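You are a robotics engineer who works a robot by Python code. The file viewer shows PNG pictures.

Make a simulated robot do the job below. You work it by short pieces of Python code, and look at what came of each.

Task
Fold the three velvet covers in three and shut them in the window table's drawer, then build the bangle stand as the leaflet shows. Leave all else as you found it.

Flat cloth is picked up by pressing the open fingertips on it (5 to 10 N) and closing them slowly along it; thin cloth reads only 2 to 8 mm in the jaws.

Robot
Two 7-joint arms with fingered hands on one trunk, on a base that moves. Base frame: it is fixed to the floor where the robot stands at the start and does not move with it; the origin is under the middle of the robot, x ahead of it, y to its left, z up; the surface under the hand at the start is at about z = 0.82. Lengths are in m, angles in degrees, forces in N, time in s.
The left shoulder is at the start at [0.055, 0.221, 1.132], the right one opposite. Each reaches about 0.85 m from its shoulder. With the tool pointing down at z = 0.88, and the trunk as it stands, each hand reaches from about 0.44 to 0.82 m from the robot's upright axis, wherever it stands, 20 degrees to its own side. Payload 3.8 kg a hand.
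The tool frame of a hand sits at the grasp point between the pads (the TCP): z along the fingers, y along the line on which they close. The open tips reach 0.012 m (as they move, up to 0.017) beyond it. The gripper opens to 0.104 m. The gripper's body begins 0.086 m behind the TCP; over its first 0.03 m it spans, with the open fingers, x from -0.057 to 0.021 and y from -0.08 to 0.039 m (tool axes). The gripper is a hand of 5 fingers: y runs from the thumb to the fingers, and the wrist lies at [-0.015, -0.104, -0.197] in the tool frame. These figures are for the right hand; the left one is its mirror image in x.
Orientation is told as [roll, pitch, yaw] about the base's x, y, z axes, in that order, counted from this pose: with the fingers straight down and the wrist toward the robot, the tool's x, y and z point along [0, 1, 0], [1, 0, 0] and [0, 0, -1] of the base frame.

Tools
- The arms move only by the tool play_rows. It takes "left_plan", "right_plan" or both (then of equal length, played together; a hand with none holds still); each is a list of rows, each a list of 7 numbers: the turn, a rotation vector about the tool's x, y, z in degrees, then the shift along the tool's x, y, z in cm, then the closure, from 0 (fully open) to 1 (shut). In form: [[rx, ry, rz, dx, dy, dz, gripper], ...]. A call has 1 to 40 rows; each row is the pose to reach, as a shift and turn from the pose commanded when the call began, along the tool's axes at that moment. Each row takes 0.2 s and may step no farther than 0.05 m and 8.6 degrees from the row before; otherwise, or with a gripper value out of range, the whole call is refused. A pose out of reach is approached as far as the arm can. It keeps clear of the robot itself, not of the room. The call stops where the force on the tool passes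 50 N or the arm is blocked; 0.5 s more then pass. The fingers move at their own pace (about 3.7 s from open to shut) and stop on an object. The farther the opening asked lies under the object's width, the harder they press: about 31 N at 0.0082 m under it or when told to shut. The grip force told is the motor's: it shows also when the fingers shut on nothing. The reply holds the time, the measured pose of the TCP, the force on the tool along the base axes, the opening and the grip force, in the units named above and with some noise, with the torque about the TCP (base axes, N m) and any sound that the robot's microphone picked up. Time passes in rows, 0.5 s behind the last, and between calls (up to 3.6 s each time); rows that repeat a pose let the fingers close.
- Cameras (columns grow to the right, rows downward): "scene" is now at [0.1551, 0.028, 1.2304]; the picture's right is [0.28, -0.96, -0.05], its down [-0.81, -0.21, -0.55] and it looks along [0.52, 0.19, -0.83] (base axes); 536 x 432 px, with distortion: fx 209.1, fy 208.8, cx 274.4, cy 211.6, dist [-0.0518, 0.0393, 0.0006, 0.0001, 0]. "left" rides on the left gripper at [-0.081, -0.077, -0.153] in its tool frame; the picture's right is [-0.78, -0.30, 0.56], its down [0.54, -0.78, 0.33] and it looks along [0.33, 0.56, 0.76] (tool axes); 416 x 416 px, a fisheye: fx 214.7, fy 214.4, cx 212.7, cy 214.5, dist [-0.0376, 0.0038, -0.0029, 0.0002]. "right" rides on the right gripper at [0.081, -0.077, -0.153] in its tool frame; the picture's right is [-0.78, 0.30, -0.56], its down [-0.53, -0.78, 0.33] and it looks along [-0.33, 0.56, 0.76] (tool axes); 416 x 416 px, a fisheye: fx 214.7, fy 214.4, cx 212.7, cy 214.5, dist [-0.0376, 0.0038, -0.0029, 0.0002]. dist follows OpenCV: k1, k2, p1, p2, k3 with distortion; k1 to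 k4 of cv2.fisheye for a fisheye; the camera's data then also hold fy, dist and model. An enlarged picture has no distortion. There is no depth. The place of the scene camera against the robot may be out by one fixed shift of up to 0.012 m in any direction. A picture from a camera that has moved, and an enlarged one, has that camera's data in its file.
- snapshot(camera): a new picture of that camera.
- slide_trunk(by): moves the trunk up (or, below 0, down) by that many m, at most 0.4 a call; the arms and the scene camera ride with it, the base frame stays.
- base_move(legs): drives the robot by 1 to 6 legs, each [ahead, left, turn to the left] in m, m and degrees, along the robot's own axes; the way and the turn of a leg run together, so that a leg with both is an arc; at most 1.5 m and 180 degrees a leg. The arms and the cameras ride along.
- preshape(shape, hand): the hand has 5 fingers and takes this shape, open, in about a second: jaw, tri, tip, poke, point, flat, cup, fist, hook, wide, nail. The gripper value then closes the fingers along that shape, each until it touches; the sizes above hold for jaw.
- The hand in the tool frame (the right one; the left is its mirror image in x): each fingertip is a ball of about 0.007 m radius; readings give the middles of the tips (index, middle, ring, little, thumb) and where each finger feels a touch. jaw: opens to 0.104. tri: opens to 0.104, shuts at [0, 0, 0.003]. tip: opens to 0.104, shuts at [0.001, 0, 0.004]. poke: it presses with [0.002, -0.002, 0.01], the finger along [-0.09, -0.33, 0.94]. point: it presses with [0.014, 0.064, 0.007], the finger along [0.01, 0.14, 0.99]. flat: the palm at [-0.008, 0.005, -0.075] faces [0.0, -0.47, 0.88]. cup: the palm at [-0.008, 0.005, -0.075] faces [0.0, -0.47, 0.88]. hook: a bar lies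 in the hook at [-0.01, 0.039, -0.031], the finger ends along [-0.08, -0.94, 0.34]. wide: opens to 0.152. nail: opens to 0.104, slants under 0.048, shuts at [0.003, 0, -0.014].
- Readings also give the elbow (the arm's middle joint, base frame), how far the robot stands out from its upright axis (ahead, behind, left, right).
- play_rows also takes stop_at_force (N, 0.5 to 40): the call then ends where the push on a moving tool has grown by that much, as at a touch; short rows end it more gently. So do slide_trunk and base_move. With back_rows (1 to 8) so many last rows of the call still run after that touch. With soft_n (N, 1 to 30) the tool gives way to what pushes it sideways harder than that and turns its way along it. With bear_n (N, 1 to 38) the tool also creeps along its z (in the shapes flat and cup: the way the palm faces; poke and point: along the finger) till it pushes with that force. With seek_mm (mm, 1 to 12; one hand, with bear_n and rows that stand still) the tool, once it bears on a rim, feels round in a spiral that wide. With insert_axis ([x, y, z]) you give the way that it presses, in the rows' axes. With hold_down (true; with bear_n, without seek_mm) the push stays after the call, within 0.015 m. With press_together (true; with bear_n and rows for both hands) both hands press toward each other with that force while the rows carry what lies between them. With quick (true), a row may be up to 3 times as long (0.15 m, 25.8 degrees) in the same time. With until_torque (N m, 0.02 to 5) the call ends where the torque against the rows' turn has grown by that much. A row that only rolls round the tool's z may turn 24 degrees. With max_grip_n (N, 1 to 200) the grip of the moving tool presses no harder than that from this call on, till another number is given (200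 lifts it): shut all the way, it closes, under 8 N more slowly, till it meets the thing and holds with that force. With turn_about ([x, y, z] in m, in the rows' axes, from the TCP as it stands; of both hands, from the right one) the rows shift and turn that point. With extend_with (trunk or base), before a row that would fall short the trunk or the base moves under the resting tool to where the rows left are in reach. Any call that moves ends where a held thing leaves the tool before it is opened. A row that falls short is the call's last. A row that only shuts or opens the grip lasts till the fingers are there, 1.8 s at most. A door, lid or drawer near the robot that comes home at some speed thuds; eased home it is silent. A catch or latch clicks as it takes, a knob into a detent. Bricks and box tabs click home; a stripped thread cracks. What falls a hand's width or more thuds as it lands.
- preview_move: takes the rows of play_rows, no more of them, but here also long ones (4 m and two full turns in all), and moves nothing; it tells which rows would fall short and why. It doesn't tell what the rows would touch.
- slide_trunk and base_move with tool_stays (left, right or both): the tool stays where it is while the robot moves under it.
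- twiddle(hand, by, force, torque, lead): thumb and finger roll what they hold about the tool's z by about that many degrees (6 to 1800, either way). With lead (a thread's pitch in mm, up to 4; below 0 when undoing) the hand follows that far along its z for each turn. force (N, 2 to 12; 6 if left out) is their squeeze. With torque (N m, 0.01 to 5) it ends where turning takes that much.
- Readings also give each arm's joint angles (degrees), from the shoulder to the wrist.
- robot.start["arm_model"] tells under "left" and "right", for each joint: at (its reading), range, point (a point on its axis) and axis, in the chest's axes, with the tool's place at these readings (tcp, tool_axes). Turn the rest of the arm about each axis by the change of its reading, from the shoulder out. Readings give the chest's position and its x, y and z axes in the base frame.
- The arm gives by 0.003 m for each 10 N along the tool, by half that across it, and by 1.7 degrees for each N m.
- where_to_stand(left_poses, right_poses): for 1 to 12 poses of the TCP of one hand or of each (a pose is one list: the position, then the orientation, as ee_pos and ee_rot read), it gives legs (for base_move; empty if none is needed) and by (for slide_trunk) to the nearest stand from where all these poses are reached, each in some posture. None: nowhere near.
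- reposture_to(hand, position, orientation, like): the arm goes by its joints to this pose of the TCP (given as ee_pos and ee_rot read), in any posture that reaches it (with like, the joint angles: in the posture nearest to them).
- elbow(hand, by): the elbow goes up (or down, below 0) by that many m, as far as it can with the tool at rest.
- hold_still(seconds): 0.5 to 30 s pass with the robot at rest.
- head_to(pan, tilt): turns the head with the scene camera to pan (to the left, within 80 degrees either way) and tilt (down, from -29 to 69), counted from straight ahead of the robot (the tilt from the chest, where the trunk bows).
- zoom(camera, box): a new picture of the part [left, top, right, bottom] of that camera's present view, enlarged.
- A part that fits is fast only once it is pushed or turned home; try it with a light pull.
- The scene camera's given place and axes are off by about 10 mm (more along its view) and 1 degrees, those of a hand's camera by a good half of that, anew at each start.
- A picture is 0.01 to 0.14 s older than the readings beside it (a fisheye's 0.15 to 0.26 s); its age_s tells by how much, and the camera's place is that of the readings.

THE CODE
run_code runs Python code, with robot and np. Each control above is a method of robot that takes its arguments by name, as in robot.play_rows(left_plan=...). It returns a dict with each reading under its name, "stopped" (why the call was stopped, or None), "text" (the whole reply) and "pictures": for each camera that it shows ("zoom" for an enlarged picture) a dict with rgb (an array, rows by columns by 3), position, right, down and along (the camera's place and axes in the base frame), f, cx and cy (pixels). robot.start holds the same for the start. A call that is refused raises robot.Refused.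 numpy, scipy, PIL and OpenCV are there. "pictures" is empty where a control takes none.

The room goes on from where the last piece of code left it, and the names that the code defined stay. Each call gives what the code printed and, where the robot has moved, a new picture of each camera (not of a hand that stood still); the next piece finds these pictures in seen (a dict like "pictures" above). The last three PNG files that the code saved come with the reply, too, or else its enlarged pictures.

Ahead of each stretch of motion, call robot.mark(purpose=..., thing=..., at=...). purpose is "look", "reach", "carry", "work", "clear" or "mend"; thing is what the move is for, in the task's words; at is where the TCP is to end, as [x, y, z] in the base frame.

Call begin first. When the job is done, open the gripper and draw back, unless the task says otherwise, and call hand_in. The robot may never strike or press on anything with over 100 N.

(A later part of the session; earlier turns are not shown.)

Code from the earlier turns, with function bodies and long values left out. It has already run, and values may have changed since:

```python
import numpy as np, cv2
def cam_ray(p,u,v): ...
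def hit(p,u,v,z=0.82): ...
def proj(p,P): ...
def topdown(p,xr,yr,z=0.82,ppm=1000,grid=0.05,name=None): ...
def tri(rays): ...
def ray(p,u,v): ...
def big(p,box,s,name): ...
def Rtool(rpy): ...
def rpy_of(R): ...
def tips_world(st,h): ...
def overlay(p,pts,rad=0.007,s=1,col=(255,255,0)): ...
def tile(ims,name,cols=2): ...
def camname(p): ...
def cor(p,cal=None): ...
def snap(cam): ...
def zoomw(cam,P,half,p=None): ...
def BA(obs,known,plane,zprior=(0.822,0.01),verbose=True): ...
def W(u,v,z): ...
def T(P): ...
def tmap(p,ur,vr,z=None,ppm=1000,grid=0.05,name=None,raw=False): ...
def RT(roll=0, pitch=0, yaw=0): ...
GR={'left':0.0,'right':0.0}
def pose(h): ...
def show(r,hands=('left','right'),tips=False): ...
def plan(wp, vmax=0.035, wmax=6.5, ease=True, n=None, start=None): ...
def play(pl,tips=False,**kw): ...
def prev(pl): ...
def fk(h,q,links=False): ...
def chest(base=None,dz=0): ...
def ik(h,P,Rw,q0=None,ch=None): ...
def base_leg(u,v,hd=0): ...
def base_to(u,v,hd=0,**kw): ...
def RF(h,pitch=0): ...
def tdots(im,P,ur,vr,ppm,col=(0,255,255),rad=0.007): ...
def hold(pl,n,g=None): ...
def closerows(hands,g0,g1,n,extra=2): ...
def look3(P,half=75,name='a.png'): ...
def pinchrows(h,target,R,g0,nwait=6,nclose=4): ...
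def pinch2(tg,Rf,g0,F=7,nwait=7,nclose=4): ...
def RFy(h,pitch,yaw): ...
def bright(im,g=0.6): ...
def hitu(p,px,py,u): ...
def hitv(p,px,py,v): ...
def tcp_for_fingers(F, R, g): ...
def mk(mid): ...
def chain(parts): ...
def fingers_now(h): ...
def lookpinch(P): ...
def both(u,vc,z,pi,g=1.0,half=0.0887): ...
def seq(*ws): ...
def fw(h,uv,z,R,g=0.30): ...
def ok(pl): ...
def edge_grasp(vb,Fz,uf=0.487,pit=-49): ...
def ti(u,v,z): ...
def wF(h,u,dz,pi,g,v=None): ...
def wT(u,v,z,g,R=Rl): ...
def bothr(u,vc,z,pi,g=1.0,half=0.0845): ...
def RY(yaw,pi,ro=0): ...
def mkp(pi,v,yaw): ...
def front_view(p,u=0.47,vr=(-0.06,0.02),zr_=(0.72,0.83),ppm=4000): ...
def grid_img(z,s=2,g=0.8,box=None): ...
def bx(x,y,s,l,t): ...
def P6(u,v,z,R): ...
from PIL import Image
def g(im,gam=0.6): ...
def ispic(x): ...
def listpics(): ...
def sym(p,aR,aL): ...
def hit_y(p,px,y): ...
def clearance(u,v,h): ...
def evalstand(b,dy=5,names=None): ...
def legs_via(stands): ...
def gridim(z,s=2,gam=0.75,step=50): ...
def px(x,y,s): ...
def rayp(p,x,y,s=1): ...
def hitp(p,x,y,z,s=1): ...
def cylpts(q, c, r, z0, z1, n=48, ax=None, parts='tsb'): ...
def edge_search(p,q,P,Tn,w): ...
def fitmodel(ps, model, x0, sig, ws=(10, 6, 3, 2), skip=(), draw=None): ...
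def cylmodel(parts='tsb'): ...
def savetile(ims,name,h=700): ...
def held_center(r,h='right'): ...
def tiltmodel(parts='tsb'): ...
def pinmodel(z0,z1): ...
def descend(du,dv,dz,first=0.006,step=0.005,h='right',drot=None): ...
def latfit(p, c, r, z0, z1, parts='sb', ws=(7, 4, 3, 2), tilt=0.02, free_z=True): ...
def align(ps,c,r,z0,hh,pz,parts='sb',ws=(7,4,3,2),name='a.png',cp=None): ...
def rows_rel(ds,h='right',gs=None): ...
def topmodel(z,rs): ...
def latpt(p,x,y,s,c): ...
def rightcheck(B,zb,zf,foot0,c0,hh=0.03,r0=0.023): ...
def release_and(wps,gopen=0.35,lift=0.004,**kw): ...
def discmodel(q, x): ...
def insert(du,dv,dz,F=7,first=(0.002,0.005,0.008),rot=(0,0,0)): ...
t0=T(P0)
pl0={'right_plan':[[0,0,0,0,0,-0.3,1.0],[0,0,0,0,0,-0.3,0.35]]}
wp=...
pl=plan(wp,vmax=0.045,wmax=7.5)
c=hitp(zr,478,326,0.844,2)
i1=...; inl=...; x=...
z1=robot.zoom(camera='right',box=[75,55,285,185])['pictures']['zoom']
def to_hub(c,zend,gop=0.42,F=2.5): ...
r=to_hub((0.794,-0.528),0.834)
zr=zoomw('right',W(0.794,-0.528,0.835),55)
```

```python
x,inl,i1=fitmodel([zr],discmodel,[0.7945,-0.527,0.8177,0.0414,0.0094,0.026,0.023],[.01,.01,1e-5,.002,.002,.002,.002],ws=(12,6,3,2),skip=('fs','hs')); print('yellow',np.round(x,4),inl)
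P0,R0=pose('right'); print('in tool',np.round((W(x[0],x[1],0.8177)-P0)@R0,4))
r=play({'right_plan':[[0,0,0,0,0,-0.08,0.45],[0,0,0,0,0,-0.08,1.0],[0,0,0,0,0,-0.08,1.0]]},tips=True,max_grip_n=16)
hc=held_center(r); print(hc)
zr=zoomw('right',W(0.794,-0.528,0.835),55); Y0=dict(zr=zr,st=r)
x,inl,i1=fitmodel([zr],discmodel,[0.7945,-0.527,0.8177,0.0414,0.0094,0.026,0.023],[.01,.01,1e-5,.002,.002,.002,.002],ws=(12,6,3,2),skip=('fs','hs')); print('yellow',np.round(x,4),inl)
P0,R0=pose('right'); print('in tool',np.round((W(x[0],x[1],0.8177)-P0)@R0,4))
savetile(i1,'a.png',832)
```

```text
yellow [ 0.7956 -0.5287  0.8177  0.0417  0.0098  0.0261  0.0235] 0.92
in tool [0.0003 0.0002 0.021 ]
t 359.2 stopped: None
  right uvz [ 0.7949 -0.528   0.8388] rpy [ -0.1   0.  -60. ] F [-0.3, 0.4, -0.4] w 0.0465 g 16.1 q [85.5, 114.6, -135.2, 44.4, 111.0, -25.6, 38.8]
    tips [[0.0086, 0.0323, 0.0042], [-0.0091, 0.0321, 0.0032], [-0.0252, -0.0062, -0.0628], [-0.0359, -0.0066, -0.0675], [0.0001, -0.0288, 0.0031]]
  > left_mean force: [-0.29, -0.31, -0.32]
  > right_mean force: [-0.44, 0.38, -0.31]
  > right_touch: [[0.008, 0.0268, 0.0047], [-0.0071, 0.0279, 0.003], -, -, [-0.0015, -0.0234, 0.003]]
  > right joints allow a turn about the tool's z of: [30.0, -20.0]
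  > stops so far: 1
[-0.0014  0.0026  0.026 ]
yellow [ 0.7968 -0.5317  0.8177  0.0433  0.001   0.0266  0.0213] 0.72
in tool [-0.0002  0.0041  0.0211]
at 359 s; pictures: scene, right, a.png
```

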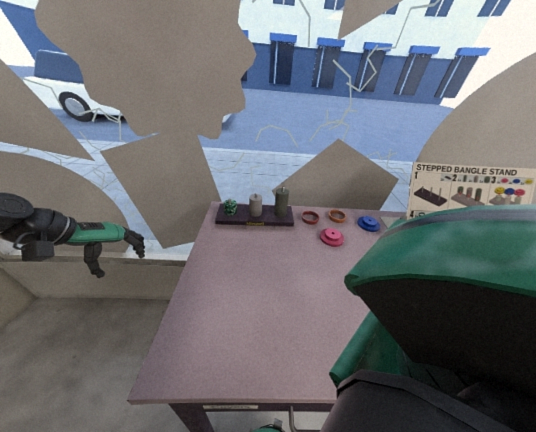

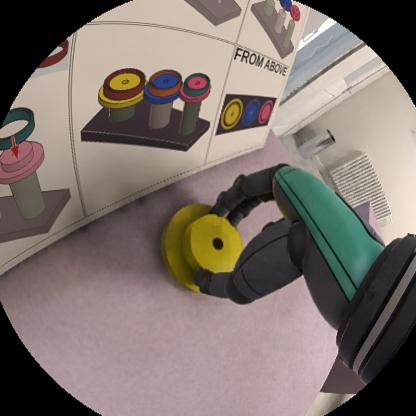

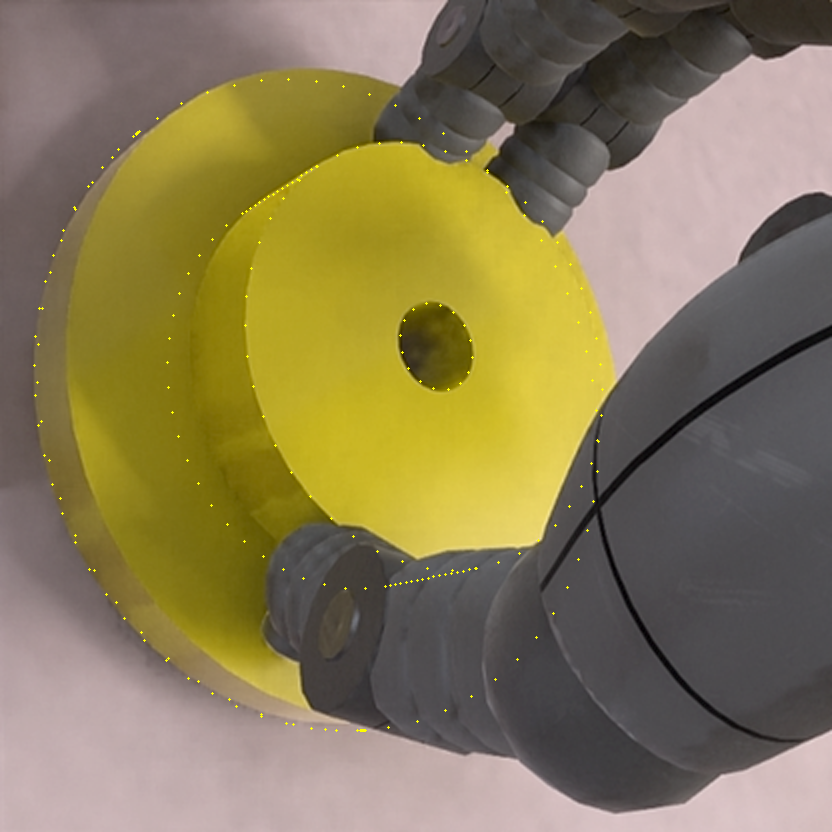

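```python
below=0.0211; R1=RT(0,0,30); zt_=0.900+0.012+below
tg=W(1.0072,0.3115,zt_)-R1@np.array([-0.0005,0.0026,0]); t=T(tg)
pl=plan({'right':[(W(0.785,-0.50,0.875),RT(0,0,-58),1.0),(W(0.775,-0.33,0.92),RT(0,0,-40),1.0),(W(0.83,0.0,0.945),RT(0,0,-3),1.0),(W(0.915,0.26,0.955),RT(0,0,25),1.0),(W(t[0]-0.004,t[1],zt_+0.019),R1,1.0),(W(t[0],t[1],zt_+0.008),R1,1.0),(tg,R1,1.0)]},vmax=0.04,wmax=7)
if ok(pl):
    robot.mark(purpose='carry',thing='yellow disc onto the short pin',at=W(t[0],t[1],0.881+below).tolist())
    r=play(pl,tips=True); print(held_center(r))
    c=W(1.0146,0.3108,0.905)
    zs=zoomw('scene',c,26); zl=zoomw('left',c,34); zr=zoomw('right',W(1.007,0.312,0.90),55)
    F1=dict(zr=zr,zs=zs,zl=zl,st=r)
    savetile([gridim(zs),gridim(zl)],'a.png',860); Image.fromarray(gridim(zr)).save('b.png')
```

```text
preview 26 rows: every row is in reach
t 364.9 stopped: None
  right uvz [1.0026 0.3109 0.933 ] rpy [ 0.1  0.1 30.2] F [-0.5, 0.3, -1.3] w 0.0462 g 16.3 q [62.5, 48.6, -42.4, 64.5, 49.0, -63.9, 20.6]
    tips [[0.0086, 0.0323, 0.0042], [-0.0091, 0.0321, 0.0032], [-0.0251, -0.0037, -0.0663], [-0.0363, -0.006, -0.0696], [0.0006, -0.0295, 0.0037]]
  > right_touch: [[0.0074, 0.0271, 0.0036], [-0.0074, 0.027, 0.0029], -, -, [0.0, -0.0246, 0.0028]]
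  > right joints allow a turn about the tool's z of: [70.0, -50.0]
  > stops so far: 1
[0.0002 0.0018 0.0264]
at 365 s; pictures: scene, right, a.png, b.png
```

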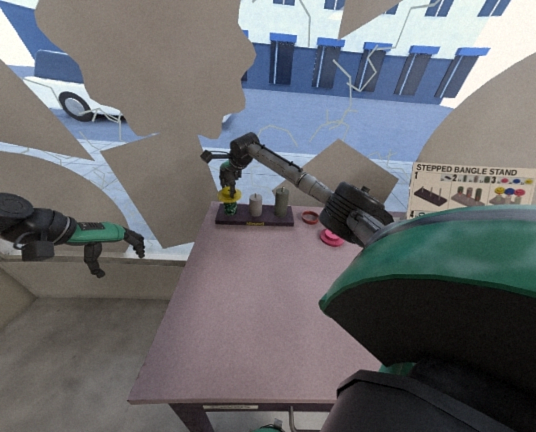

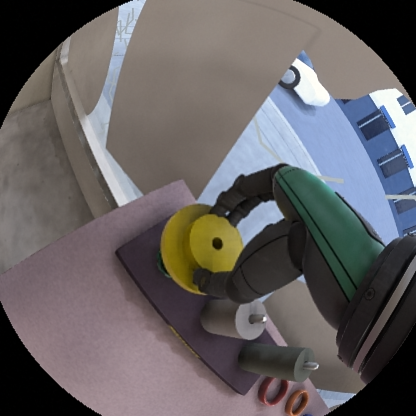

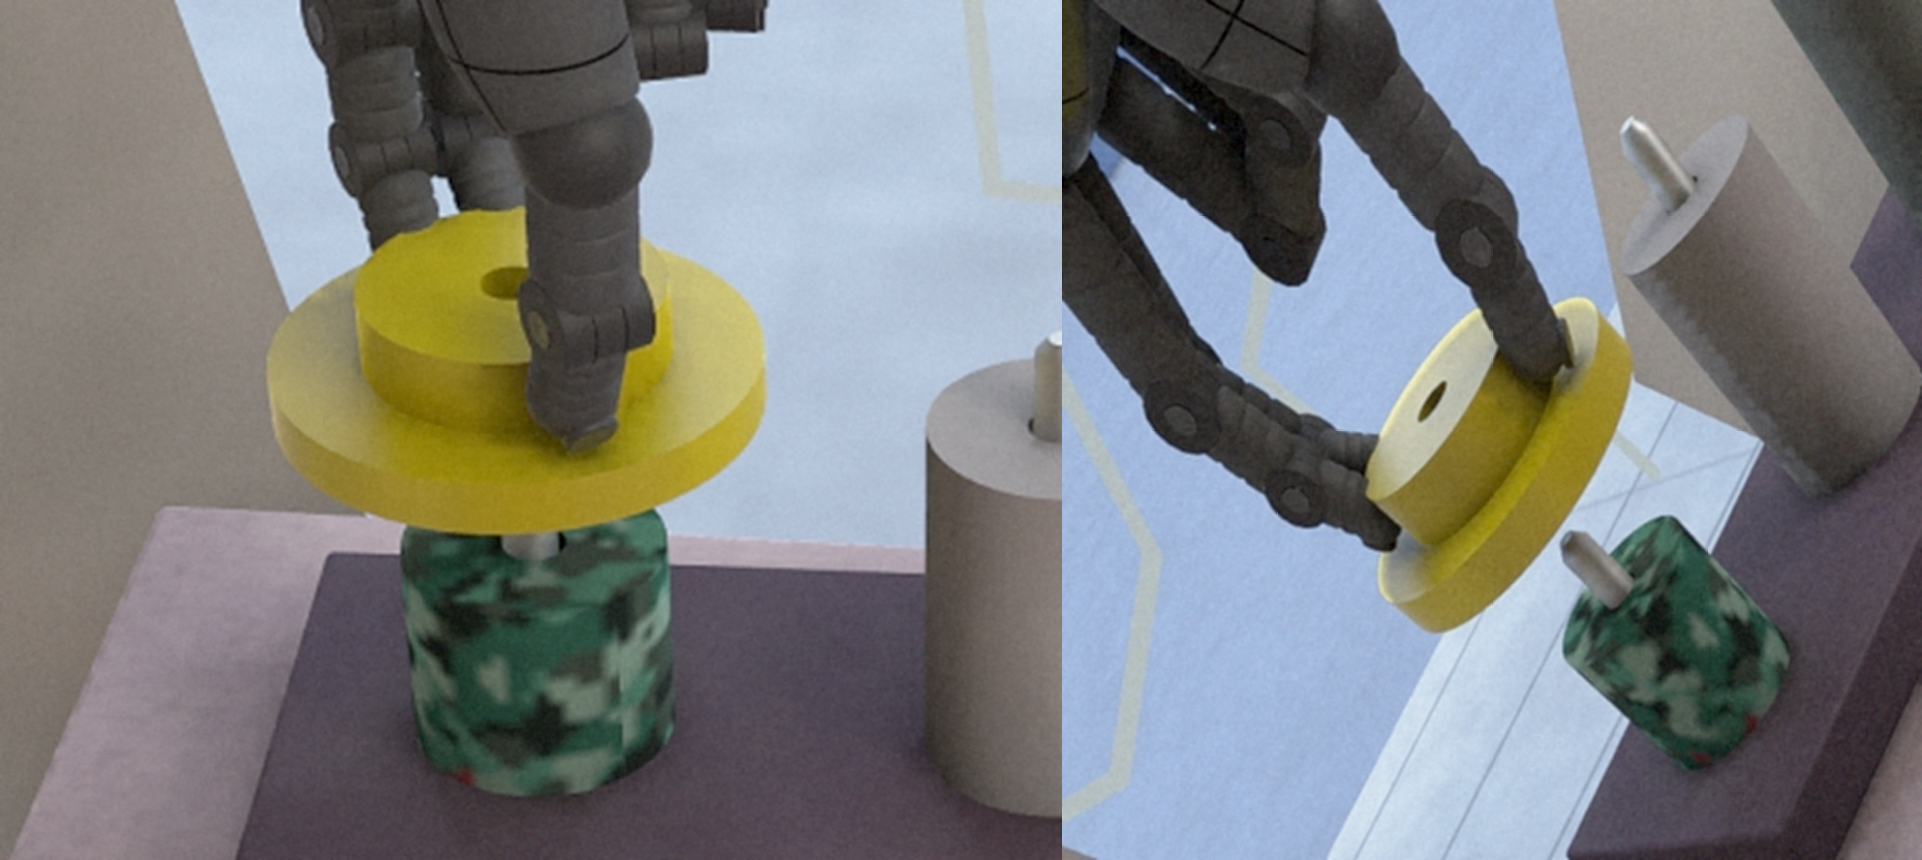

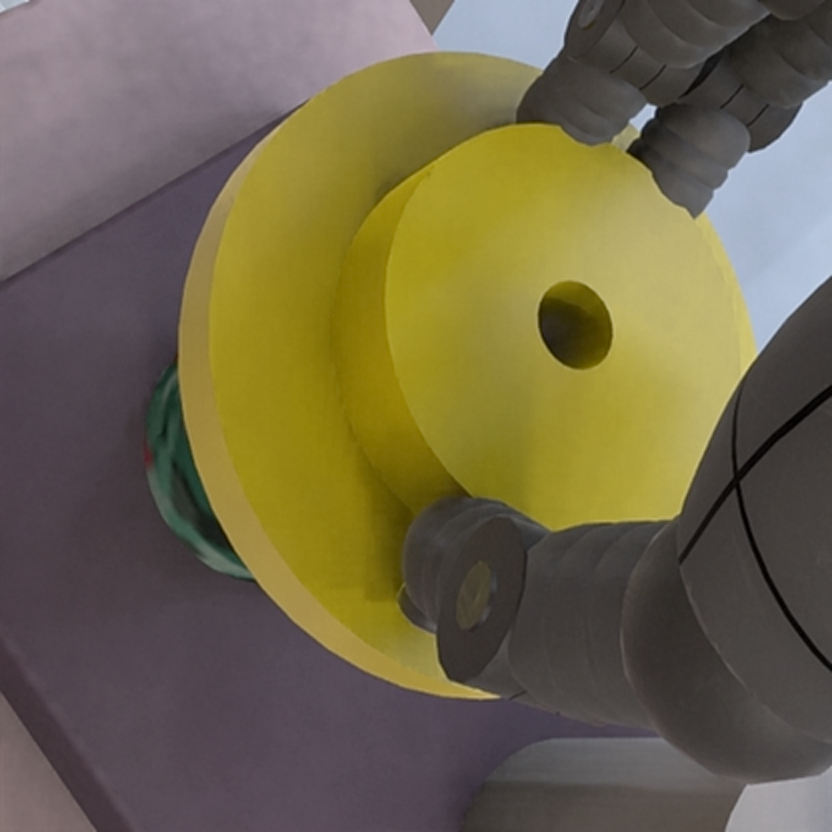

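```python
def disc_align(zs,zl,cc,z0,pins,pinl,r=0.042,hh=0.0096,name='a.png'):
    A=[];b=[];ims=[]
    for p,pp,s in [(zs,pins,860/434),(zl,pinl,860/416)]:
        xs,i1,im1,L=latfit(p,cc,r,z0,z0+hh,'sb',ws=(14,7,4,2),tilt=0.02)
        pp=[latpt(p,*a,s,cc) for a in pp]; sp=np.mean([a[0] for a in pp])
        print(p['cam'],np.round(L,2),'part',np.round(xs,4),i1,'pin',pp,'pin-part %.2f'%((sp-xs[0])*1000)); A.append(L); b.append(sp-xs[0]); ims.append(im1)
    o=np.linalg.solve(np.array(A),np.array(b)); print('offset',np.round(o*1000,2)); savetile(ims,name,860); return o
o=disc_align(zs,zl,(1.0146,0.3108),0.913,[(531,545)],[(1568-1062,537),(1611-1062,583)])
```

```text
scene [-0.2   0.98] part [0.0013 0.0431 0.9127 0.0129] 1.0 pin [(0.00124, 0.8816)] pin-part -0.08
left [0.46 0.89] part [0.0006 0.0429 0.9163 0.0086] 1.0 pin [(0.00092, 0.9008), (0.00155, 0.8864)] pin-part 0.65
offset [1.12 0.15]
at 365 s; pictures: a.png
```

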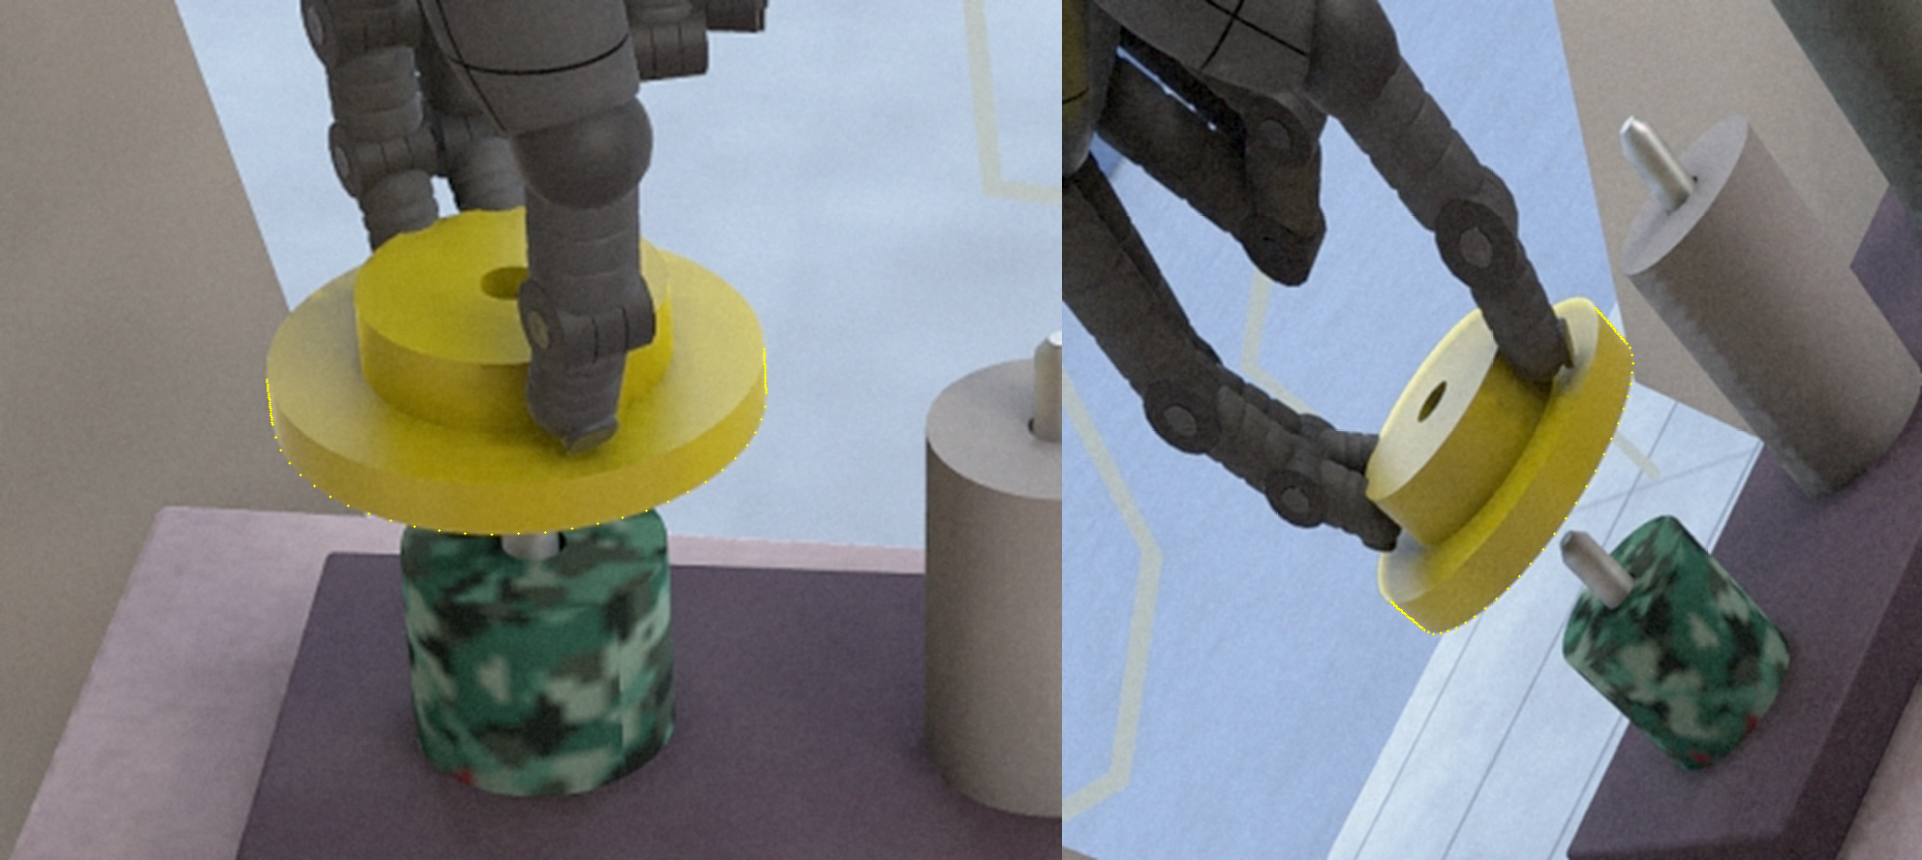

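```python
r=insert(0.0,0.0001,0.036,F=6)
c=W(1.0146,0.3108,0.89)
zs=zoomw('scene',c,30); zl=zoomw('left',c,36)
savetile([gridim(zs),gridim(zl)],'a.png')
```

```text
preview 9 rows: every row is in reach
t 367.1 stopped: None
  right uvz [1.0027 0.3117 0.9009] rpy [ 0.4 -0.2 30.1] F [0.2, 0.5, 3.0] w 0.0462 g 16.0 q [59.7, 47.4, -42.5, 62.5, 48.1, -59.6, 20.8]
    tips [[0.0086, 0.0323, 0.0042], [-0.0091, 0.0321, 0.0032], [-0.0251, -0.0037, -0.0663], [-0.0363, -0.006, -0.0696], [0.0006, -0.0295, 0.0037]]
  > right_touch: [[0.0074, 0.0277, 0.0041], [-0.0073, 0.0274, 0.0028], -, -, [-0.0019, -0.0239, 0.0033]]
  > right joints allow a turn about the tool's z of: [70.0, -50.0]
  > stops so far: 1
at 367 s; pictures: scene, right, a.png
```

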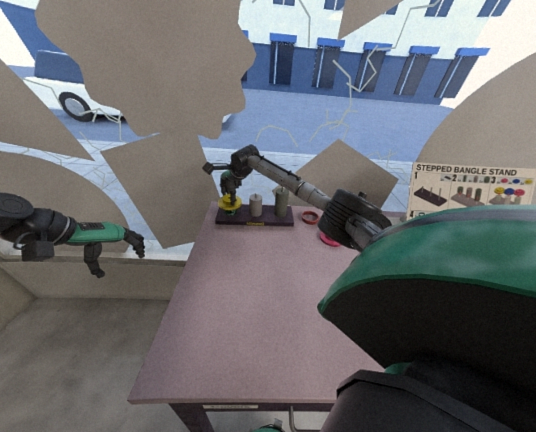

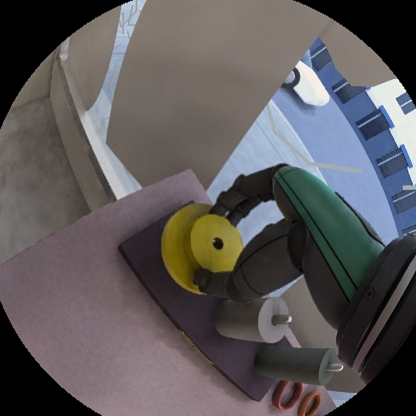

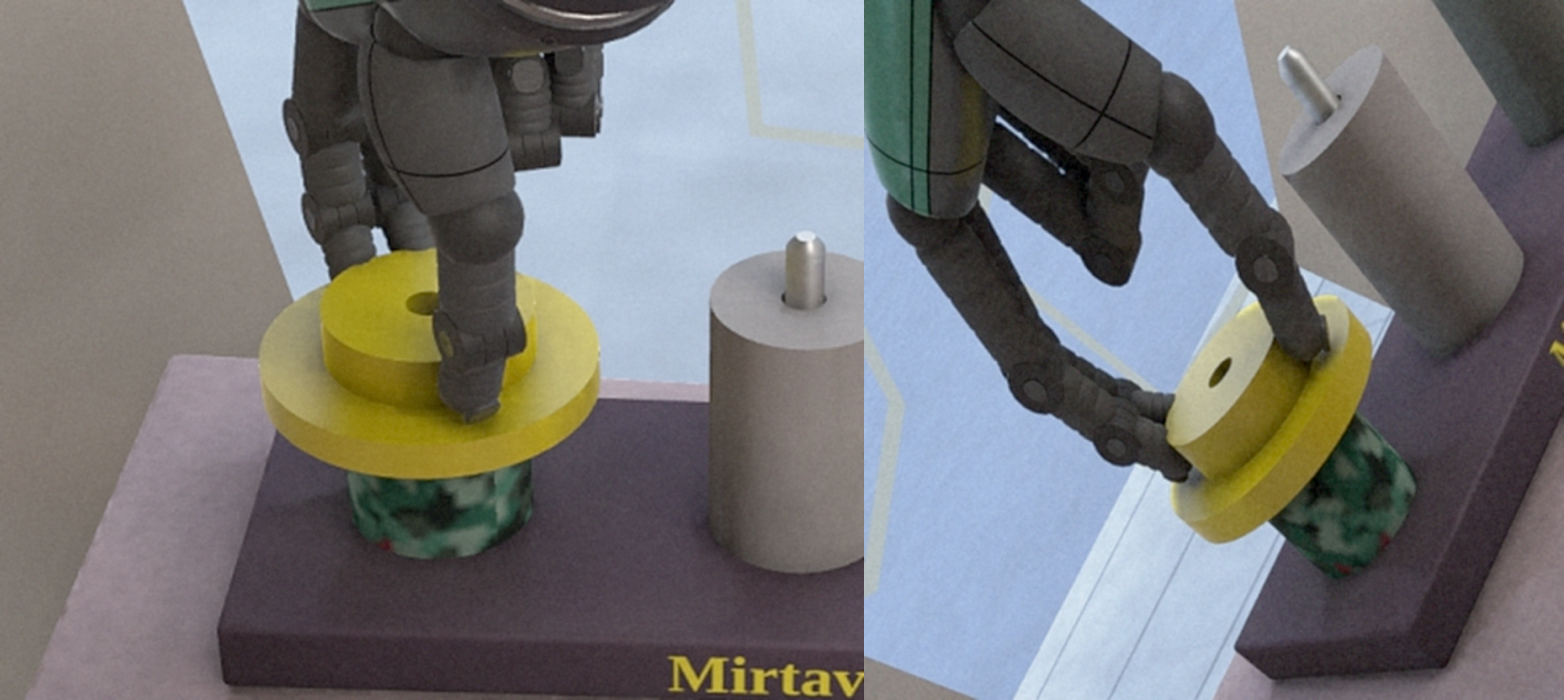

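```python
P0,R0=pose('right'); t0=T(P0)
robot.mark(purpose='clear',thing='yellow disc on its pin',at=W(t0[0],t0[1],0.93).tolist())
r=play({'right_plan':[[0,0,0,0,0,-0.4,1.0],[0,0,0,0,0,-0.4,0.33]]})
tg=W(1.001,-0.230,0.865)
wp={'right':[(W(t0[0]-0.002,t0[1],0.928),R0,0.3),(W(0.94,0.285,0.955),RT(0,0,26),0.28),(W(0.895,0.09,0.955),RT(0,0,9),0.25),(W(0.955,-0.15,0.915),RT(0,0,-11),0.25),(W(0.998,-0.226,0.884),RT(0,0,-15),0.25),(tg,RT(0,0,-15),0.25)]}
pl=plan(wp,vmax=0.042,wmax=7.5)
if r['right_grip_width']>0.058 and ok(pl):
    robot.mark(purpose='reach',thing='blue disc',at=W(1.001,-0.23,0.84).tolist())
    r=play(pl,tips=True); print(T(r['right_elbow']),r['chest position'])
    zr=zoomw('right',W(1.001,-0.23,0.835),60)
    Image.fromarray(gridim(zr)).save('a.png')
```

```text
t 368.8 stopped: None
  right uvz [1.0023 0.3112 0.9015] rpy [ 0.1 -0.  30.1] F [-0.5, 0.3, -0.2] w 0.0707 g 0.1 q [59.7, 47.6, -42.5, 62.9, 48.1, -60.1, 20.9]
  > right joints allow a turn about the tool's z of: [70.0, -50.0]
  > stops so far: 1
preview 19 rows: every row is in reach
t 373.1 stopped: None
  right uvz [ 1.0014 -0.2309  0.8668] rpy [ -0.1  -0.2 -14.7] F [-0.5, 0.2, -0.3] w 0.078 g 0.1 q [41.2, 100.8, -77.0, 61.6, 102.3, -24.7, 26.8]
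    tips [[0.0091, 0.0459, 0.0031], [-0.0081, 0.0447, 0.0041], [-0.0248, -0.0068, -0.0553], [-0.0362, -0.0078, -0.0623], [0.0003, -0.0463, 0.0022]]
  > right joints allow a turn about the tool's z of: [80.0, 0.0]
  > stops so far: 1
[ 0.6049 -0.1821  1.2138] [0.1991, 0.1963, 1.1927]
at 373 s; pictures: scene, right, a.png
```

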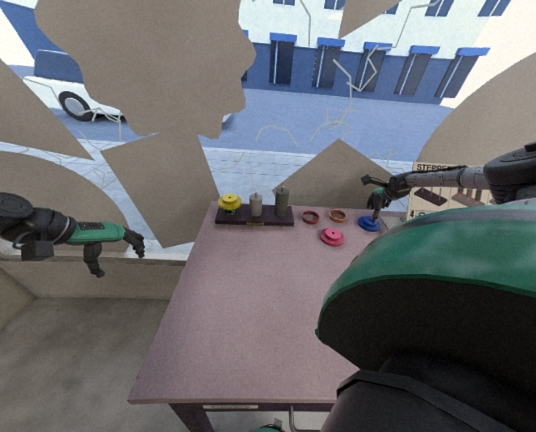

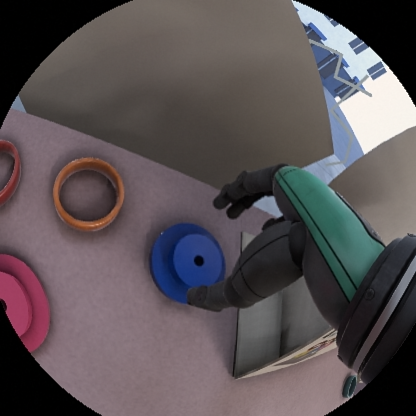

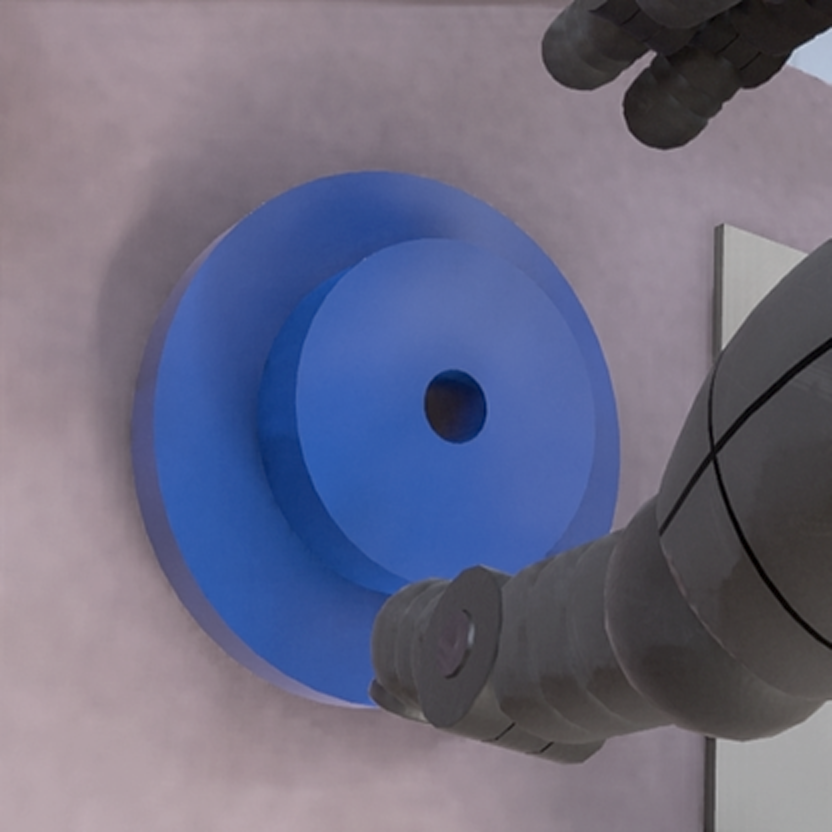

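```python
DS=[0.0417,0.0098,0.0261,0.0235]
def fitdisc(zr,hx,hy,z0=0.819):
    c=hitp(zr,hx,hy,z0+0.0235,2)
    x,inl,i1=fitmodel([zr],discmodel,[c[0],c[1],z0,*DS],[.01,.01,.01,1e-5,1e-5,1e-5,1e-5],ws=(8,5,3,2),skip=('fs','hs')); print('disc',np.round(x[:3],4),inl); return x,i1
xb,i1=fitdisc(zr,456,406)
rE=snap('right'); zo=zoomw('right',W(1.04,-0.11,0.83),48,rE); zte=zoomw('right',W(0.72,-0.723,0.83),24,rE)
G1=dict(rE=rE,zo=zo,zte=zte)
savetile(i1+[gridim(zo)],'a.png',832); Image.fromarray(gridim(zte)).save('b.png')
```

```text
disc [ 0.9962 -0.2319  0.8152] 0.97
at 373 s; pictures: a.png, b.png
```

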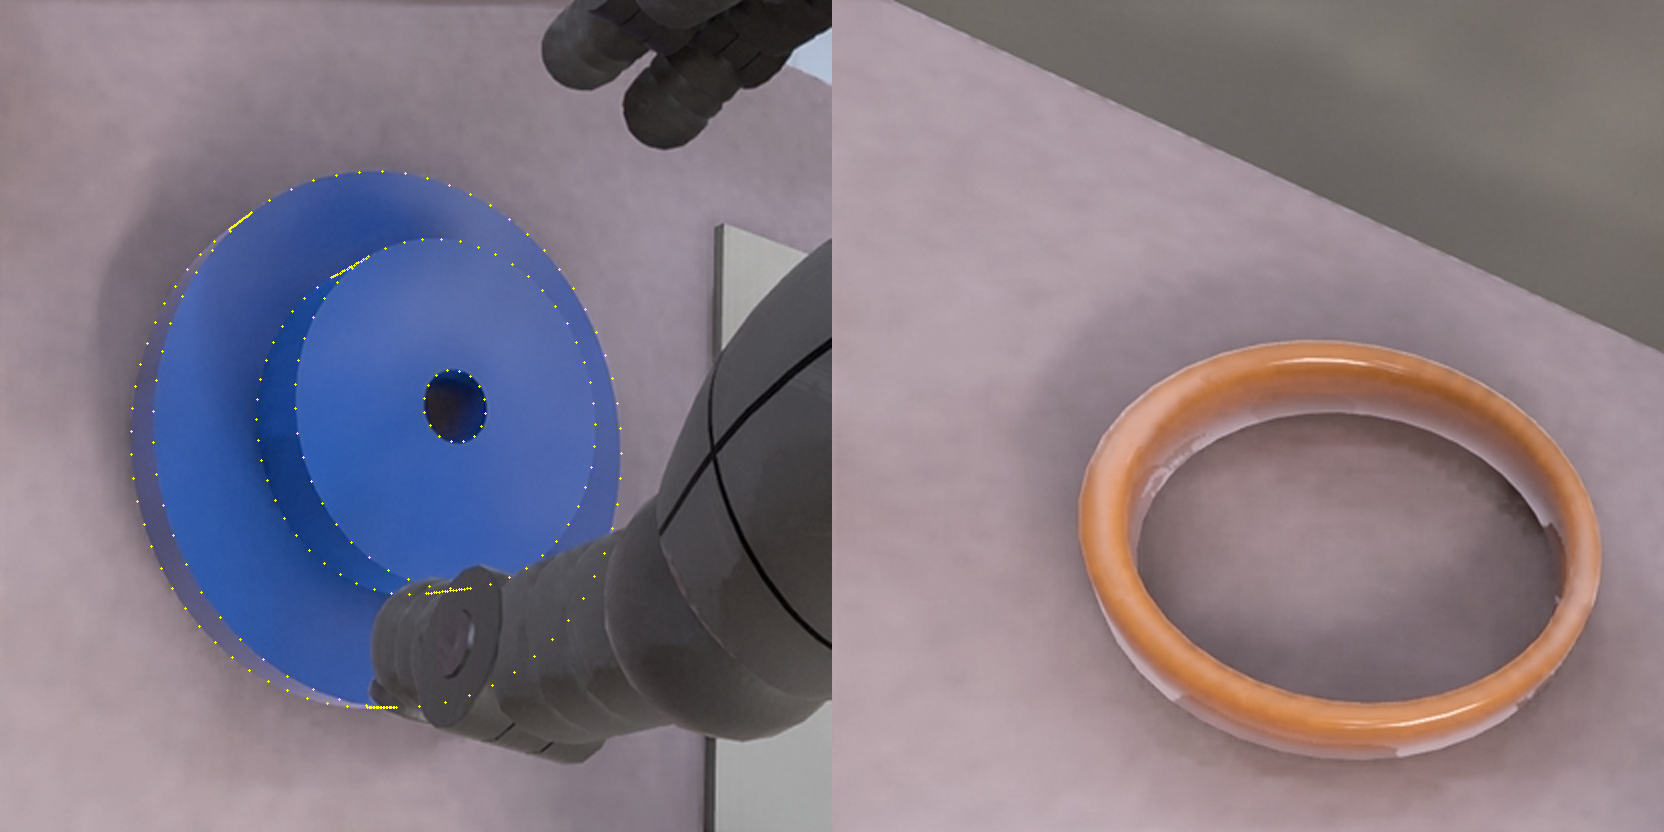

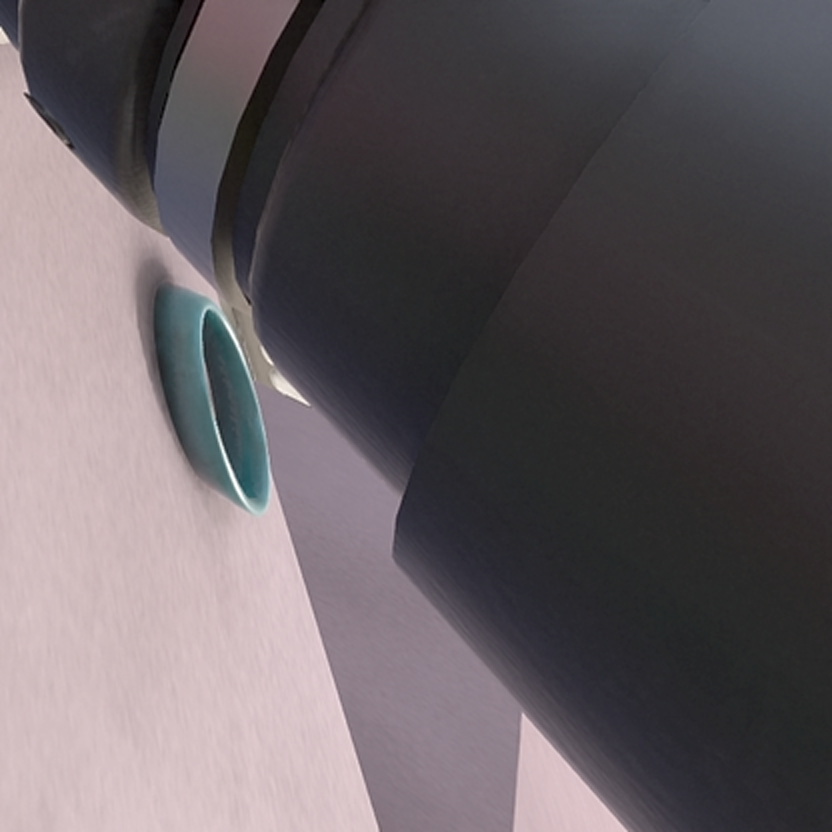

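```python
r=to_hub((xb[0],xb[1]),0.838,gop=0.38)
up=-0.08 if r['stopped'] else 0.0
r=play({'right_plan':[[0,0,0,0,0,up,1.0],[0,0,0,0,0,up,1.0],[0,0,0,0,0,up,1.0],[0,0,0,0,0,up,1.0]]},tips=True,max_grip_n=16)
hc=held_center(r); print(hc)
zr=zoomw('right',W(0.996,-0.232,0.835),55); Image.fromarray(gridim(zr)).save('a.png')
```

```text
preview 10 rows: every row is in reach
t 375.6 stopped: None
  right uvz [ 0.9966 -0.2313  0.8378] rpy [ -0.1  -0.3 -14.8] F [-0.4, 0.2, -0.2] w 0.0655 g 0.0 q [39.8, 98.3, -79.8, 60.3, 103.1, -20.8, 27.8]
    tips [[0.0084, 0.0385, 0.0035], [-0.008, 0.0398, 0.004], [-0.0248, -0.0068, -0.0553], [-0.0362, -0.0078, -0.0623], [-0.0001, -0.0399, 0.0032]]
  > right joints allow a turn about the tool's z of: [0.0, 0.0]
  > stops so far: 1
t 377.5 stopped: None
  right uvz [ 0.9967 -0.2312  0.8377] rpy [ -0.2  -0.3 -14.7] F [-0.4, 0.2, 0.0] w 0.0437 g 15.4 q [39.8, 98.3, -79.7, 60.3, 103.0, -20.8, 27.9]
    tips [[0.0086, 0.0274, 0.0039], [-0.009, 0.0291, 0.0035], [-0.0243, -0.0068, -0.0632], [-0.0358, -0.0082, -0.0679], [0.0007, -0.0333, 0.0026]]
  > left_mean force: [-0.18, -0.16, -0.11]
  > right_mean force: [-0.4, 0.22, -0.04]
  > right_touch: [[0.0071, 0.0243, 0.004], [-0.0085, 0.0235, 0.0035], -, -, [0.0008, -0.0279, 0.0026]]
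  > right joints allow a turn about the tool's z of: [0.0, 0.0]
  > stops so far: 1
[ 0.0006 -0.0014  0.0265]
at 378 s; pictures: scene, right, a.png
```

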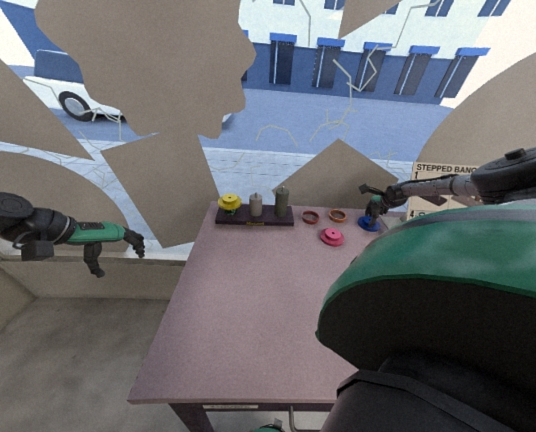

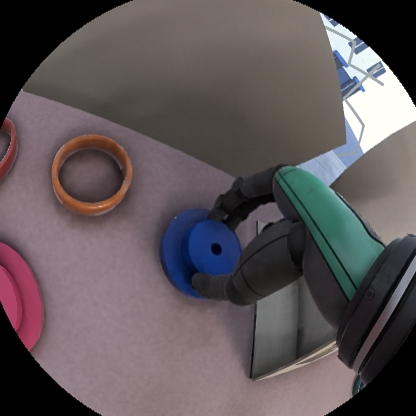

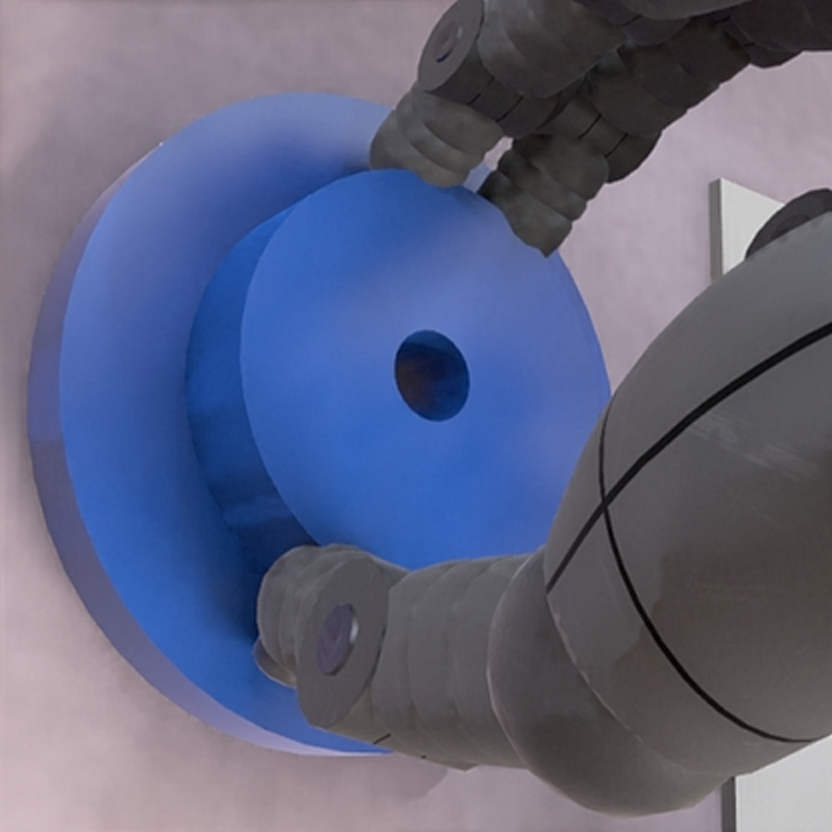

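```python
G2=dict(zo=zoomw('right',W(1.04,-0.11,0.825),50))
below=0.0215; R1=RT(0,0,22); zt_=0.929+0.011+below
tg=W(1.009,0.217,zt_)-R1@np.array([0.0003,-0.0014,0]); t=T(tg)
pl=plan({'right':[(W(0.994,-0.215,0.878),RT(0,0,-13),1.0),(W(0.99,-0.05,0.975),RT(0,0,1),1.0),(W(1.0,0.12,1.0),RT(0,0,15),1.0),(W(t[0]-0.001,t[1]-0.006,zt_+0.022),R1,1.0),(W(t[0],t[1],zt_+0.008),R1,1.0),(tg,R1,1.0)]},vmax=0.036,wmax=7)
if ok(pl):
    robot.mark(purpose='carry',thing='blue disc onto the middle pin',at=W(t[0],t[1],0.91+below).tolist())
    r=play(pl,tips=True); print(held_center(r))
    c=W(1.0188,0.2153,0.935)
    zs=zoomw('scene',c,26); zl=zoomw('left',c,30); zr=zoomw('right',W(1.009,0.217,0.93),55)
    F2=dict(zr=zr,zs=zs,zl=zl,st=r)
    savetile([gridim(zs),gridim(zl)],'a.png',860)
```

```text
preview 17 rows: every row is in reach
t 381.4 stopped: None
  right uvz [1.0129 0.2175 0.9619] rpy [-0.1  0.1 21.6] F [-0.3, 0.2, -1.3] w 0.0434 g 16.5 q [56.2, 61.8, -37.2, 74.4, 52.2, -67.2, 26.7]
    tips [[0.0086, 0.0274, 0.0039], [-0.009, 0.0291, 0.0035], [-0.0248, -0.0052, -0.0652], [-0.0367, -0.0055, -0.0701], [0.0007, -0.0333, 0.0026]]
  > right_touch: [[0.0074, 0.0244, 0.0039], [-0.0087, 0.0242, 0.0036], -, -, [0.0003, -0.0282, 0.0024]]
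  > right joints allow a turn about the tool's z of: [90.0, -60.0]
  > stops so far: 1
[-0.0003 -0.0013  0.0269]
at 381 s; pictures: scene, right, a.png
```

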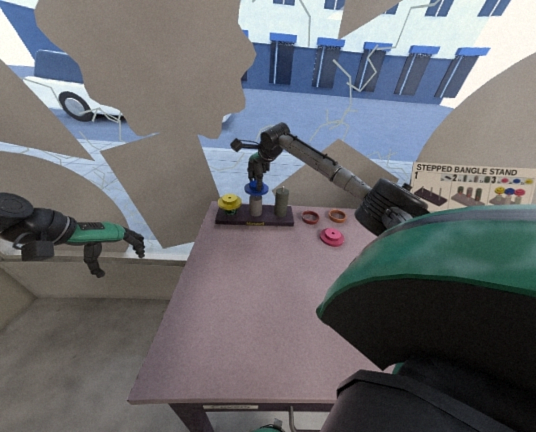

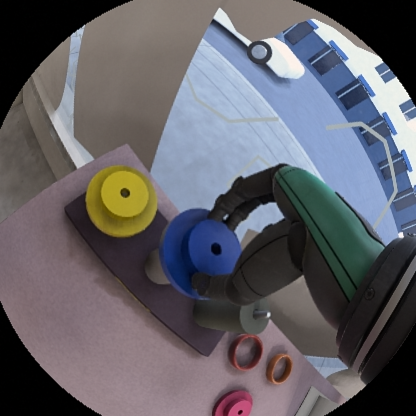

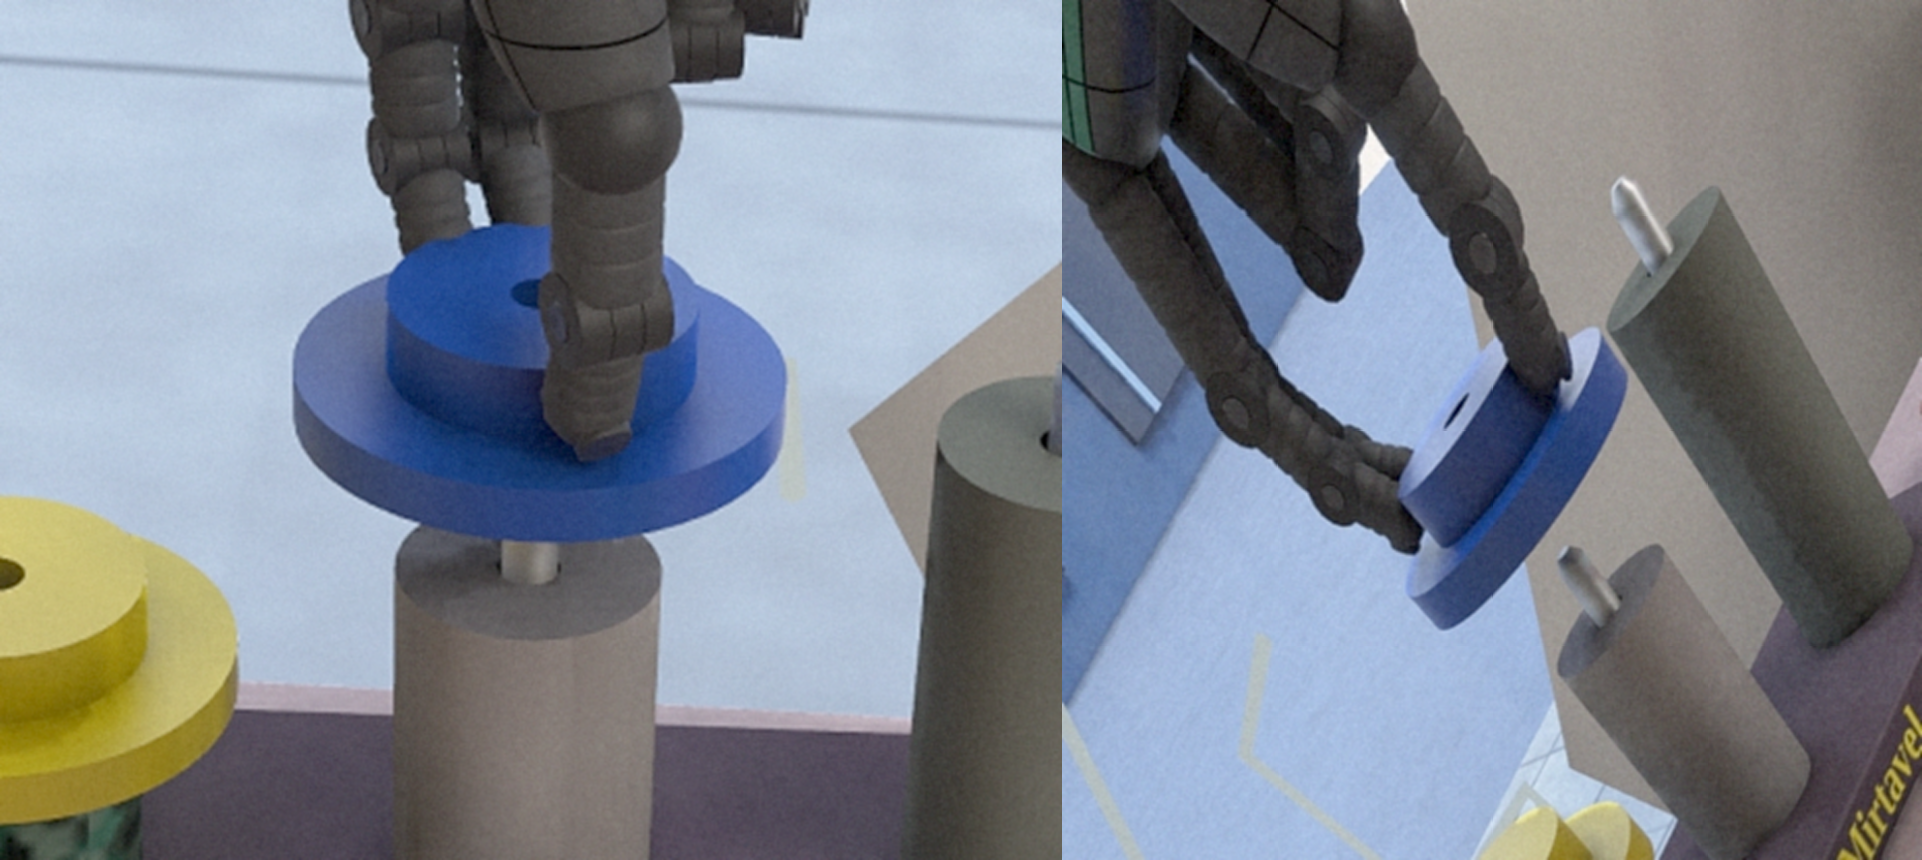

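```python
o=disc_align(zs,zl,(1.0188,0.2153),0.943,[(530,556)],[(1567-1062,551),(1602-1062,603)])
```

```text
scene [-0.06  1.  ] part [ 0.0001  0.0428  0.9425 -0.0069] 1.0 pin [(0.00118, 0.9131)] pin-part 1.05
left [0.6 0.8] part [-0.0009  0.0436  0.9449  0.0083] 0.97 pin [(-0.0006, 0.9296), (0.00056, 0.9149)] pin-part 0.87
offset [0.05 1.05]
at 381 s; pictures: a.png
```

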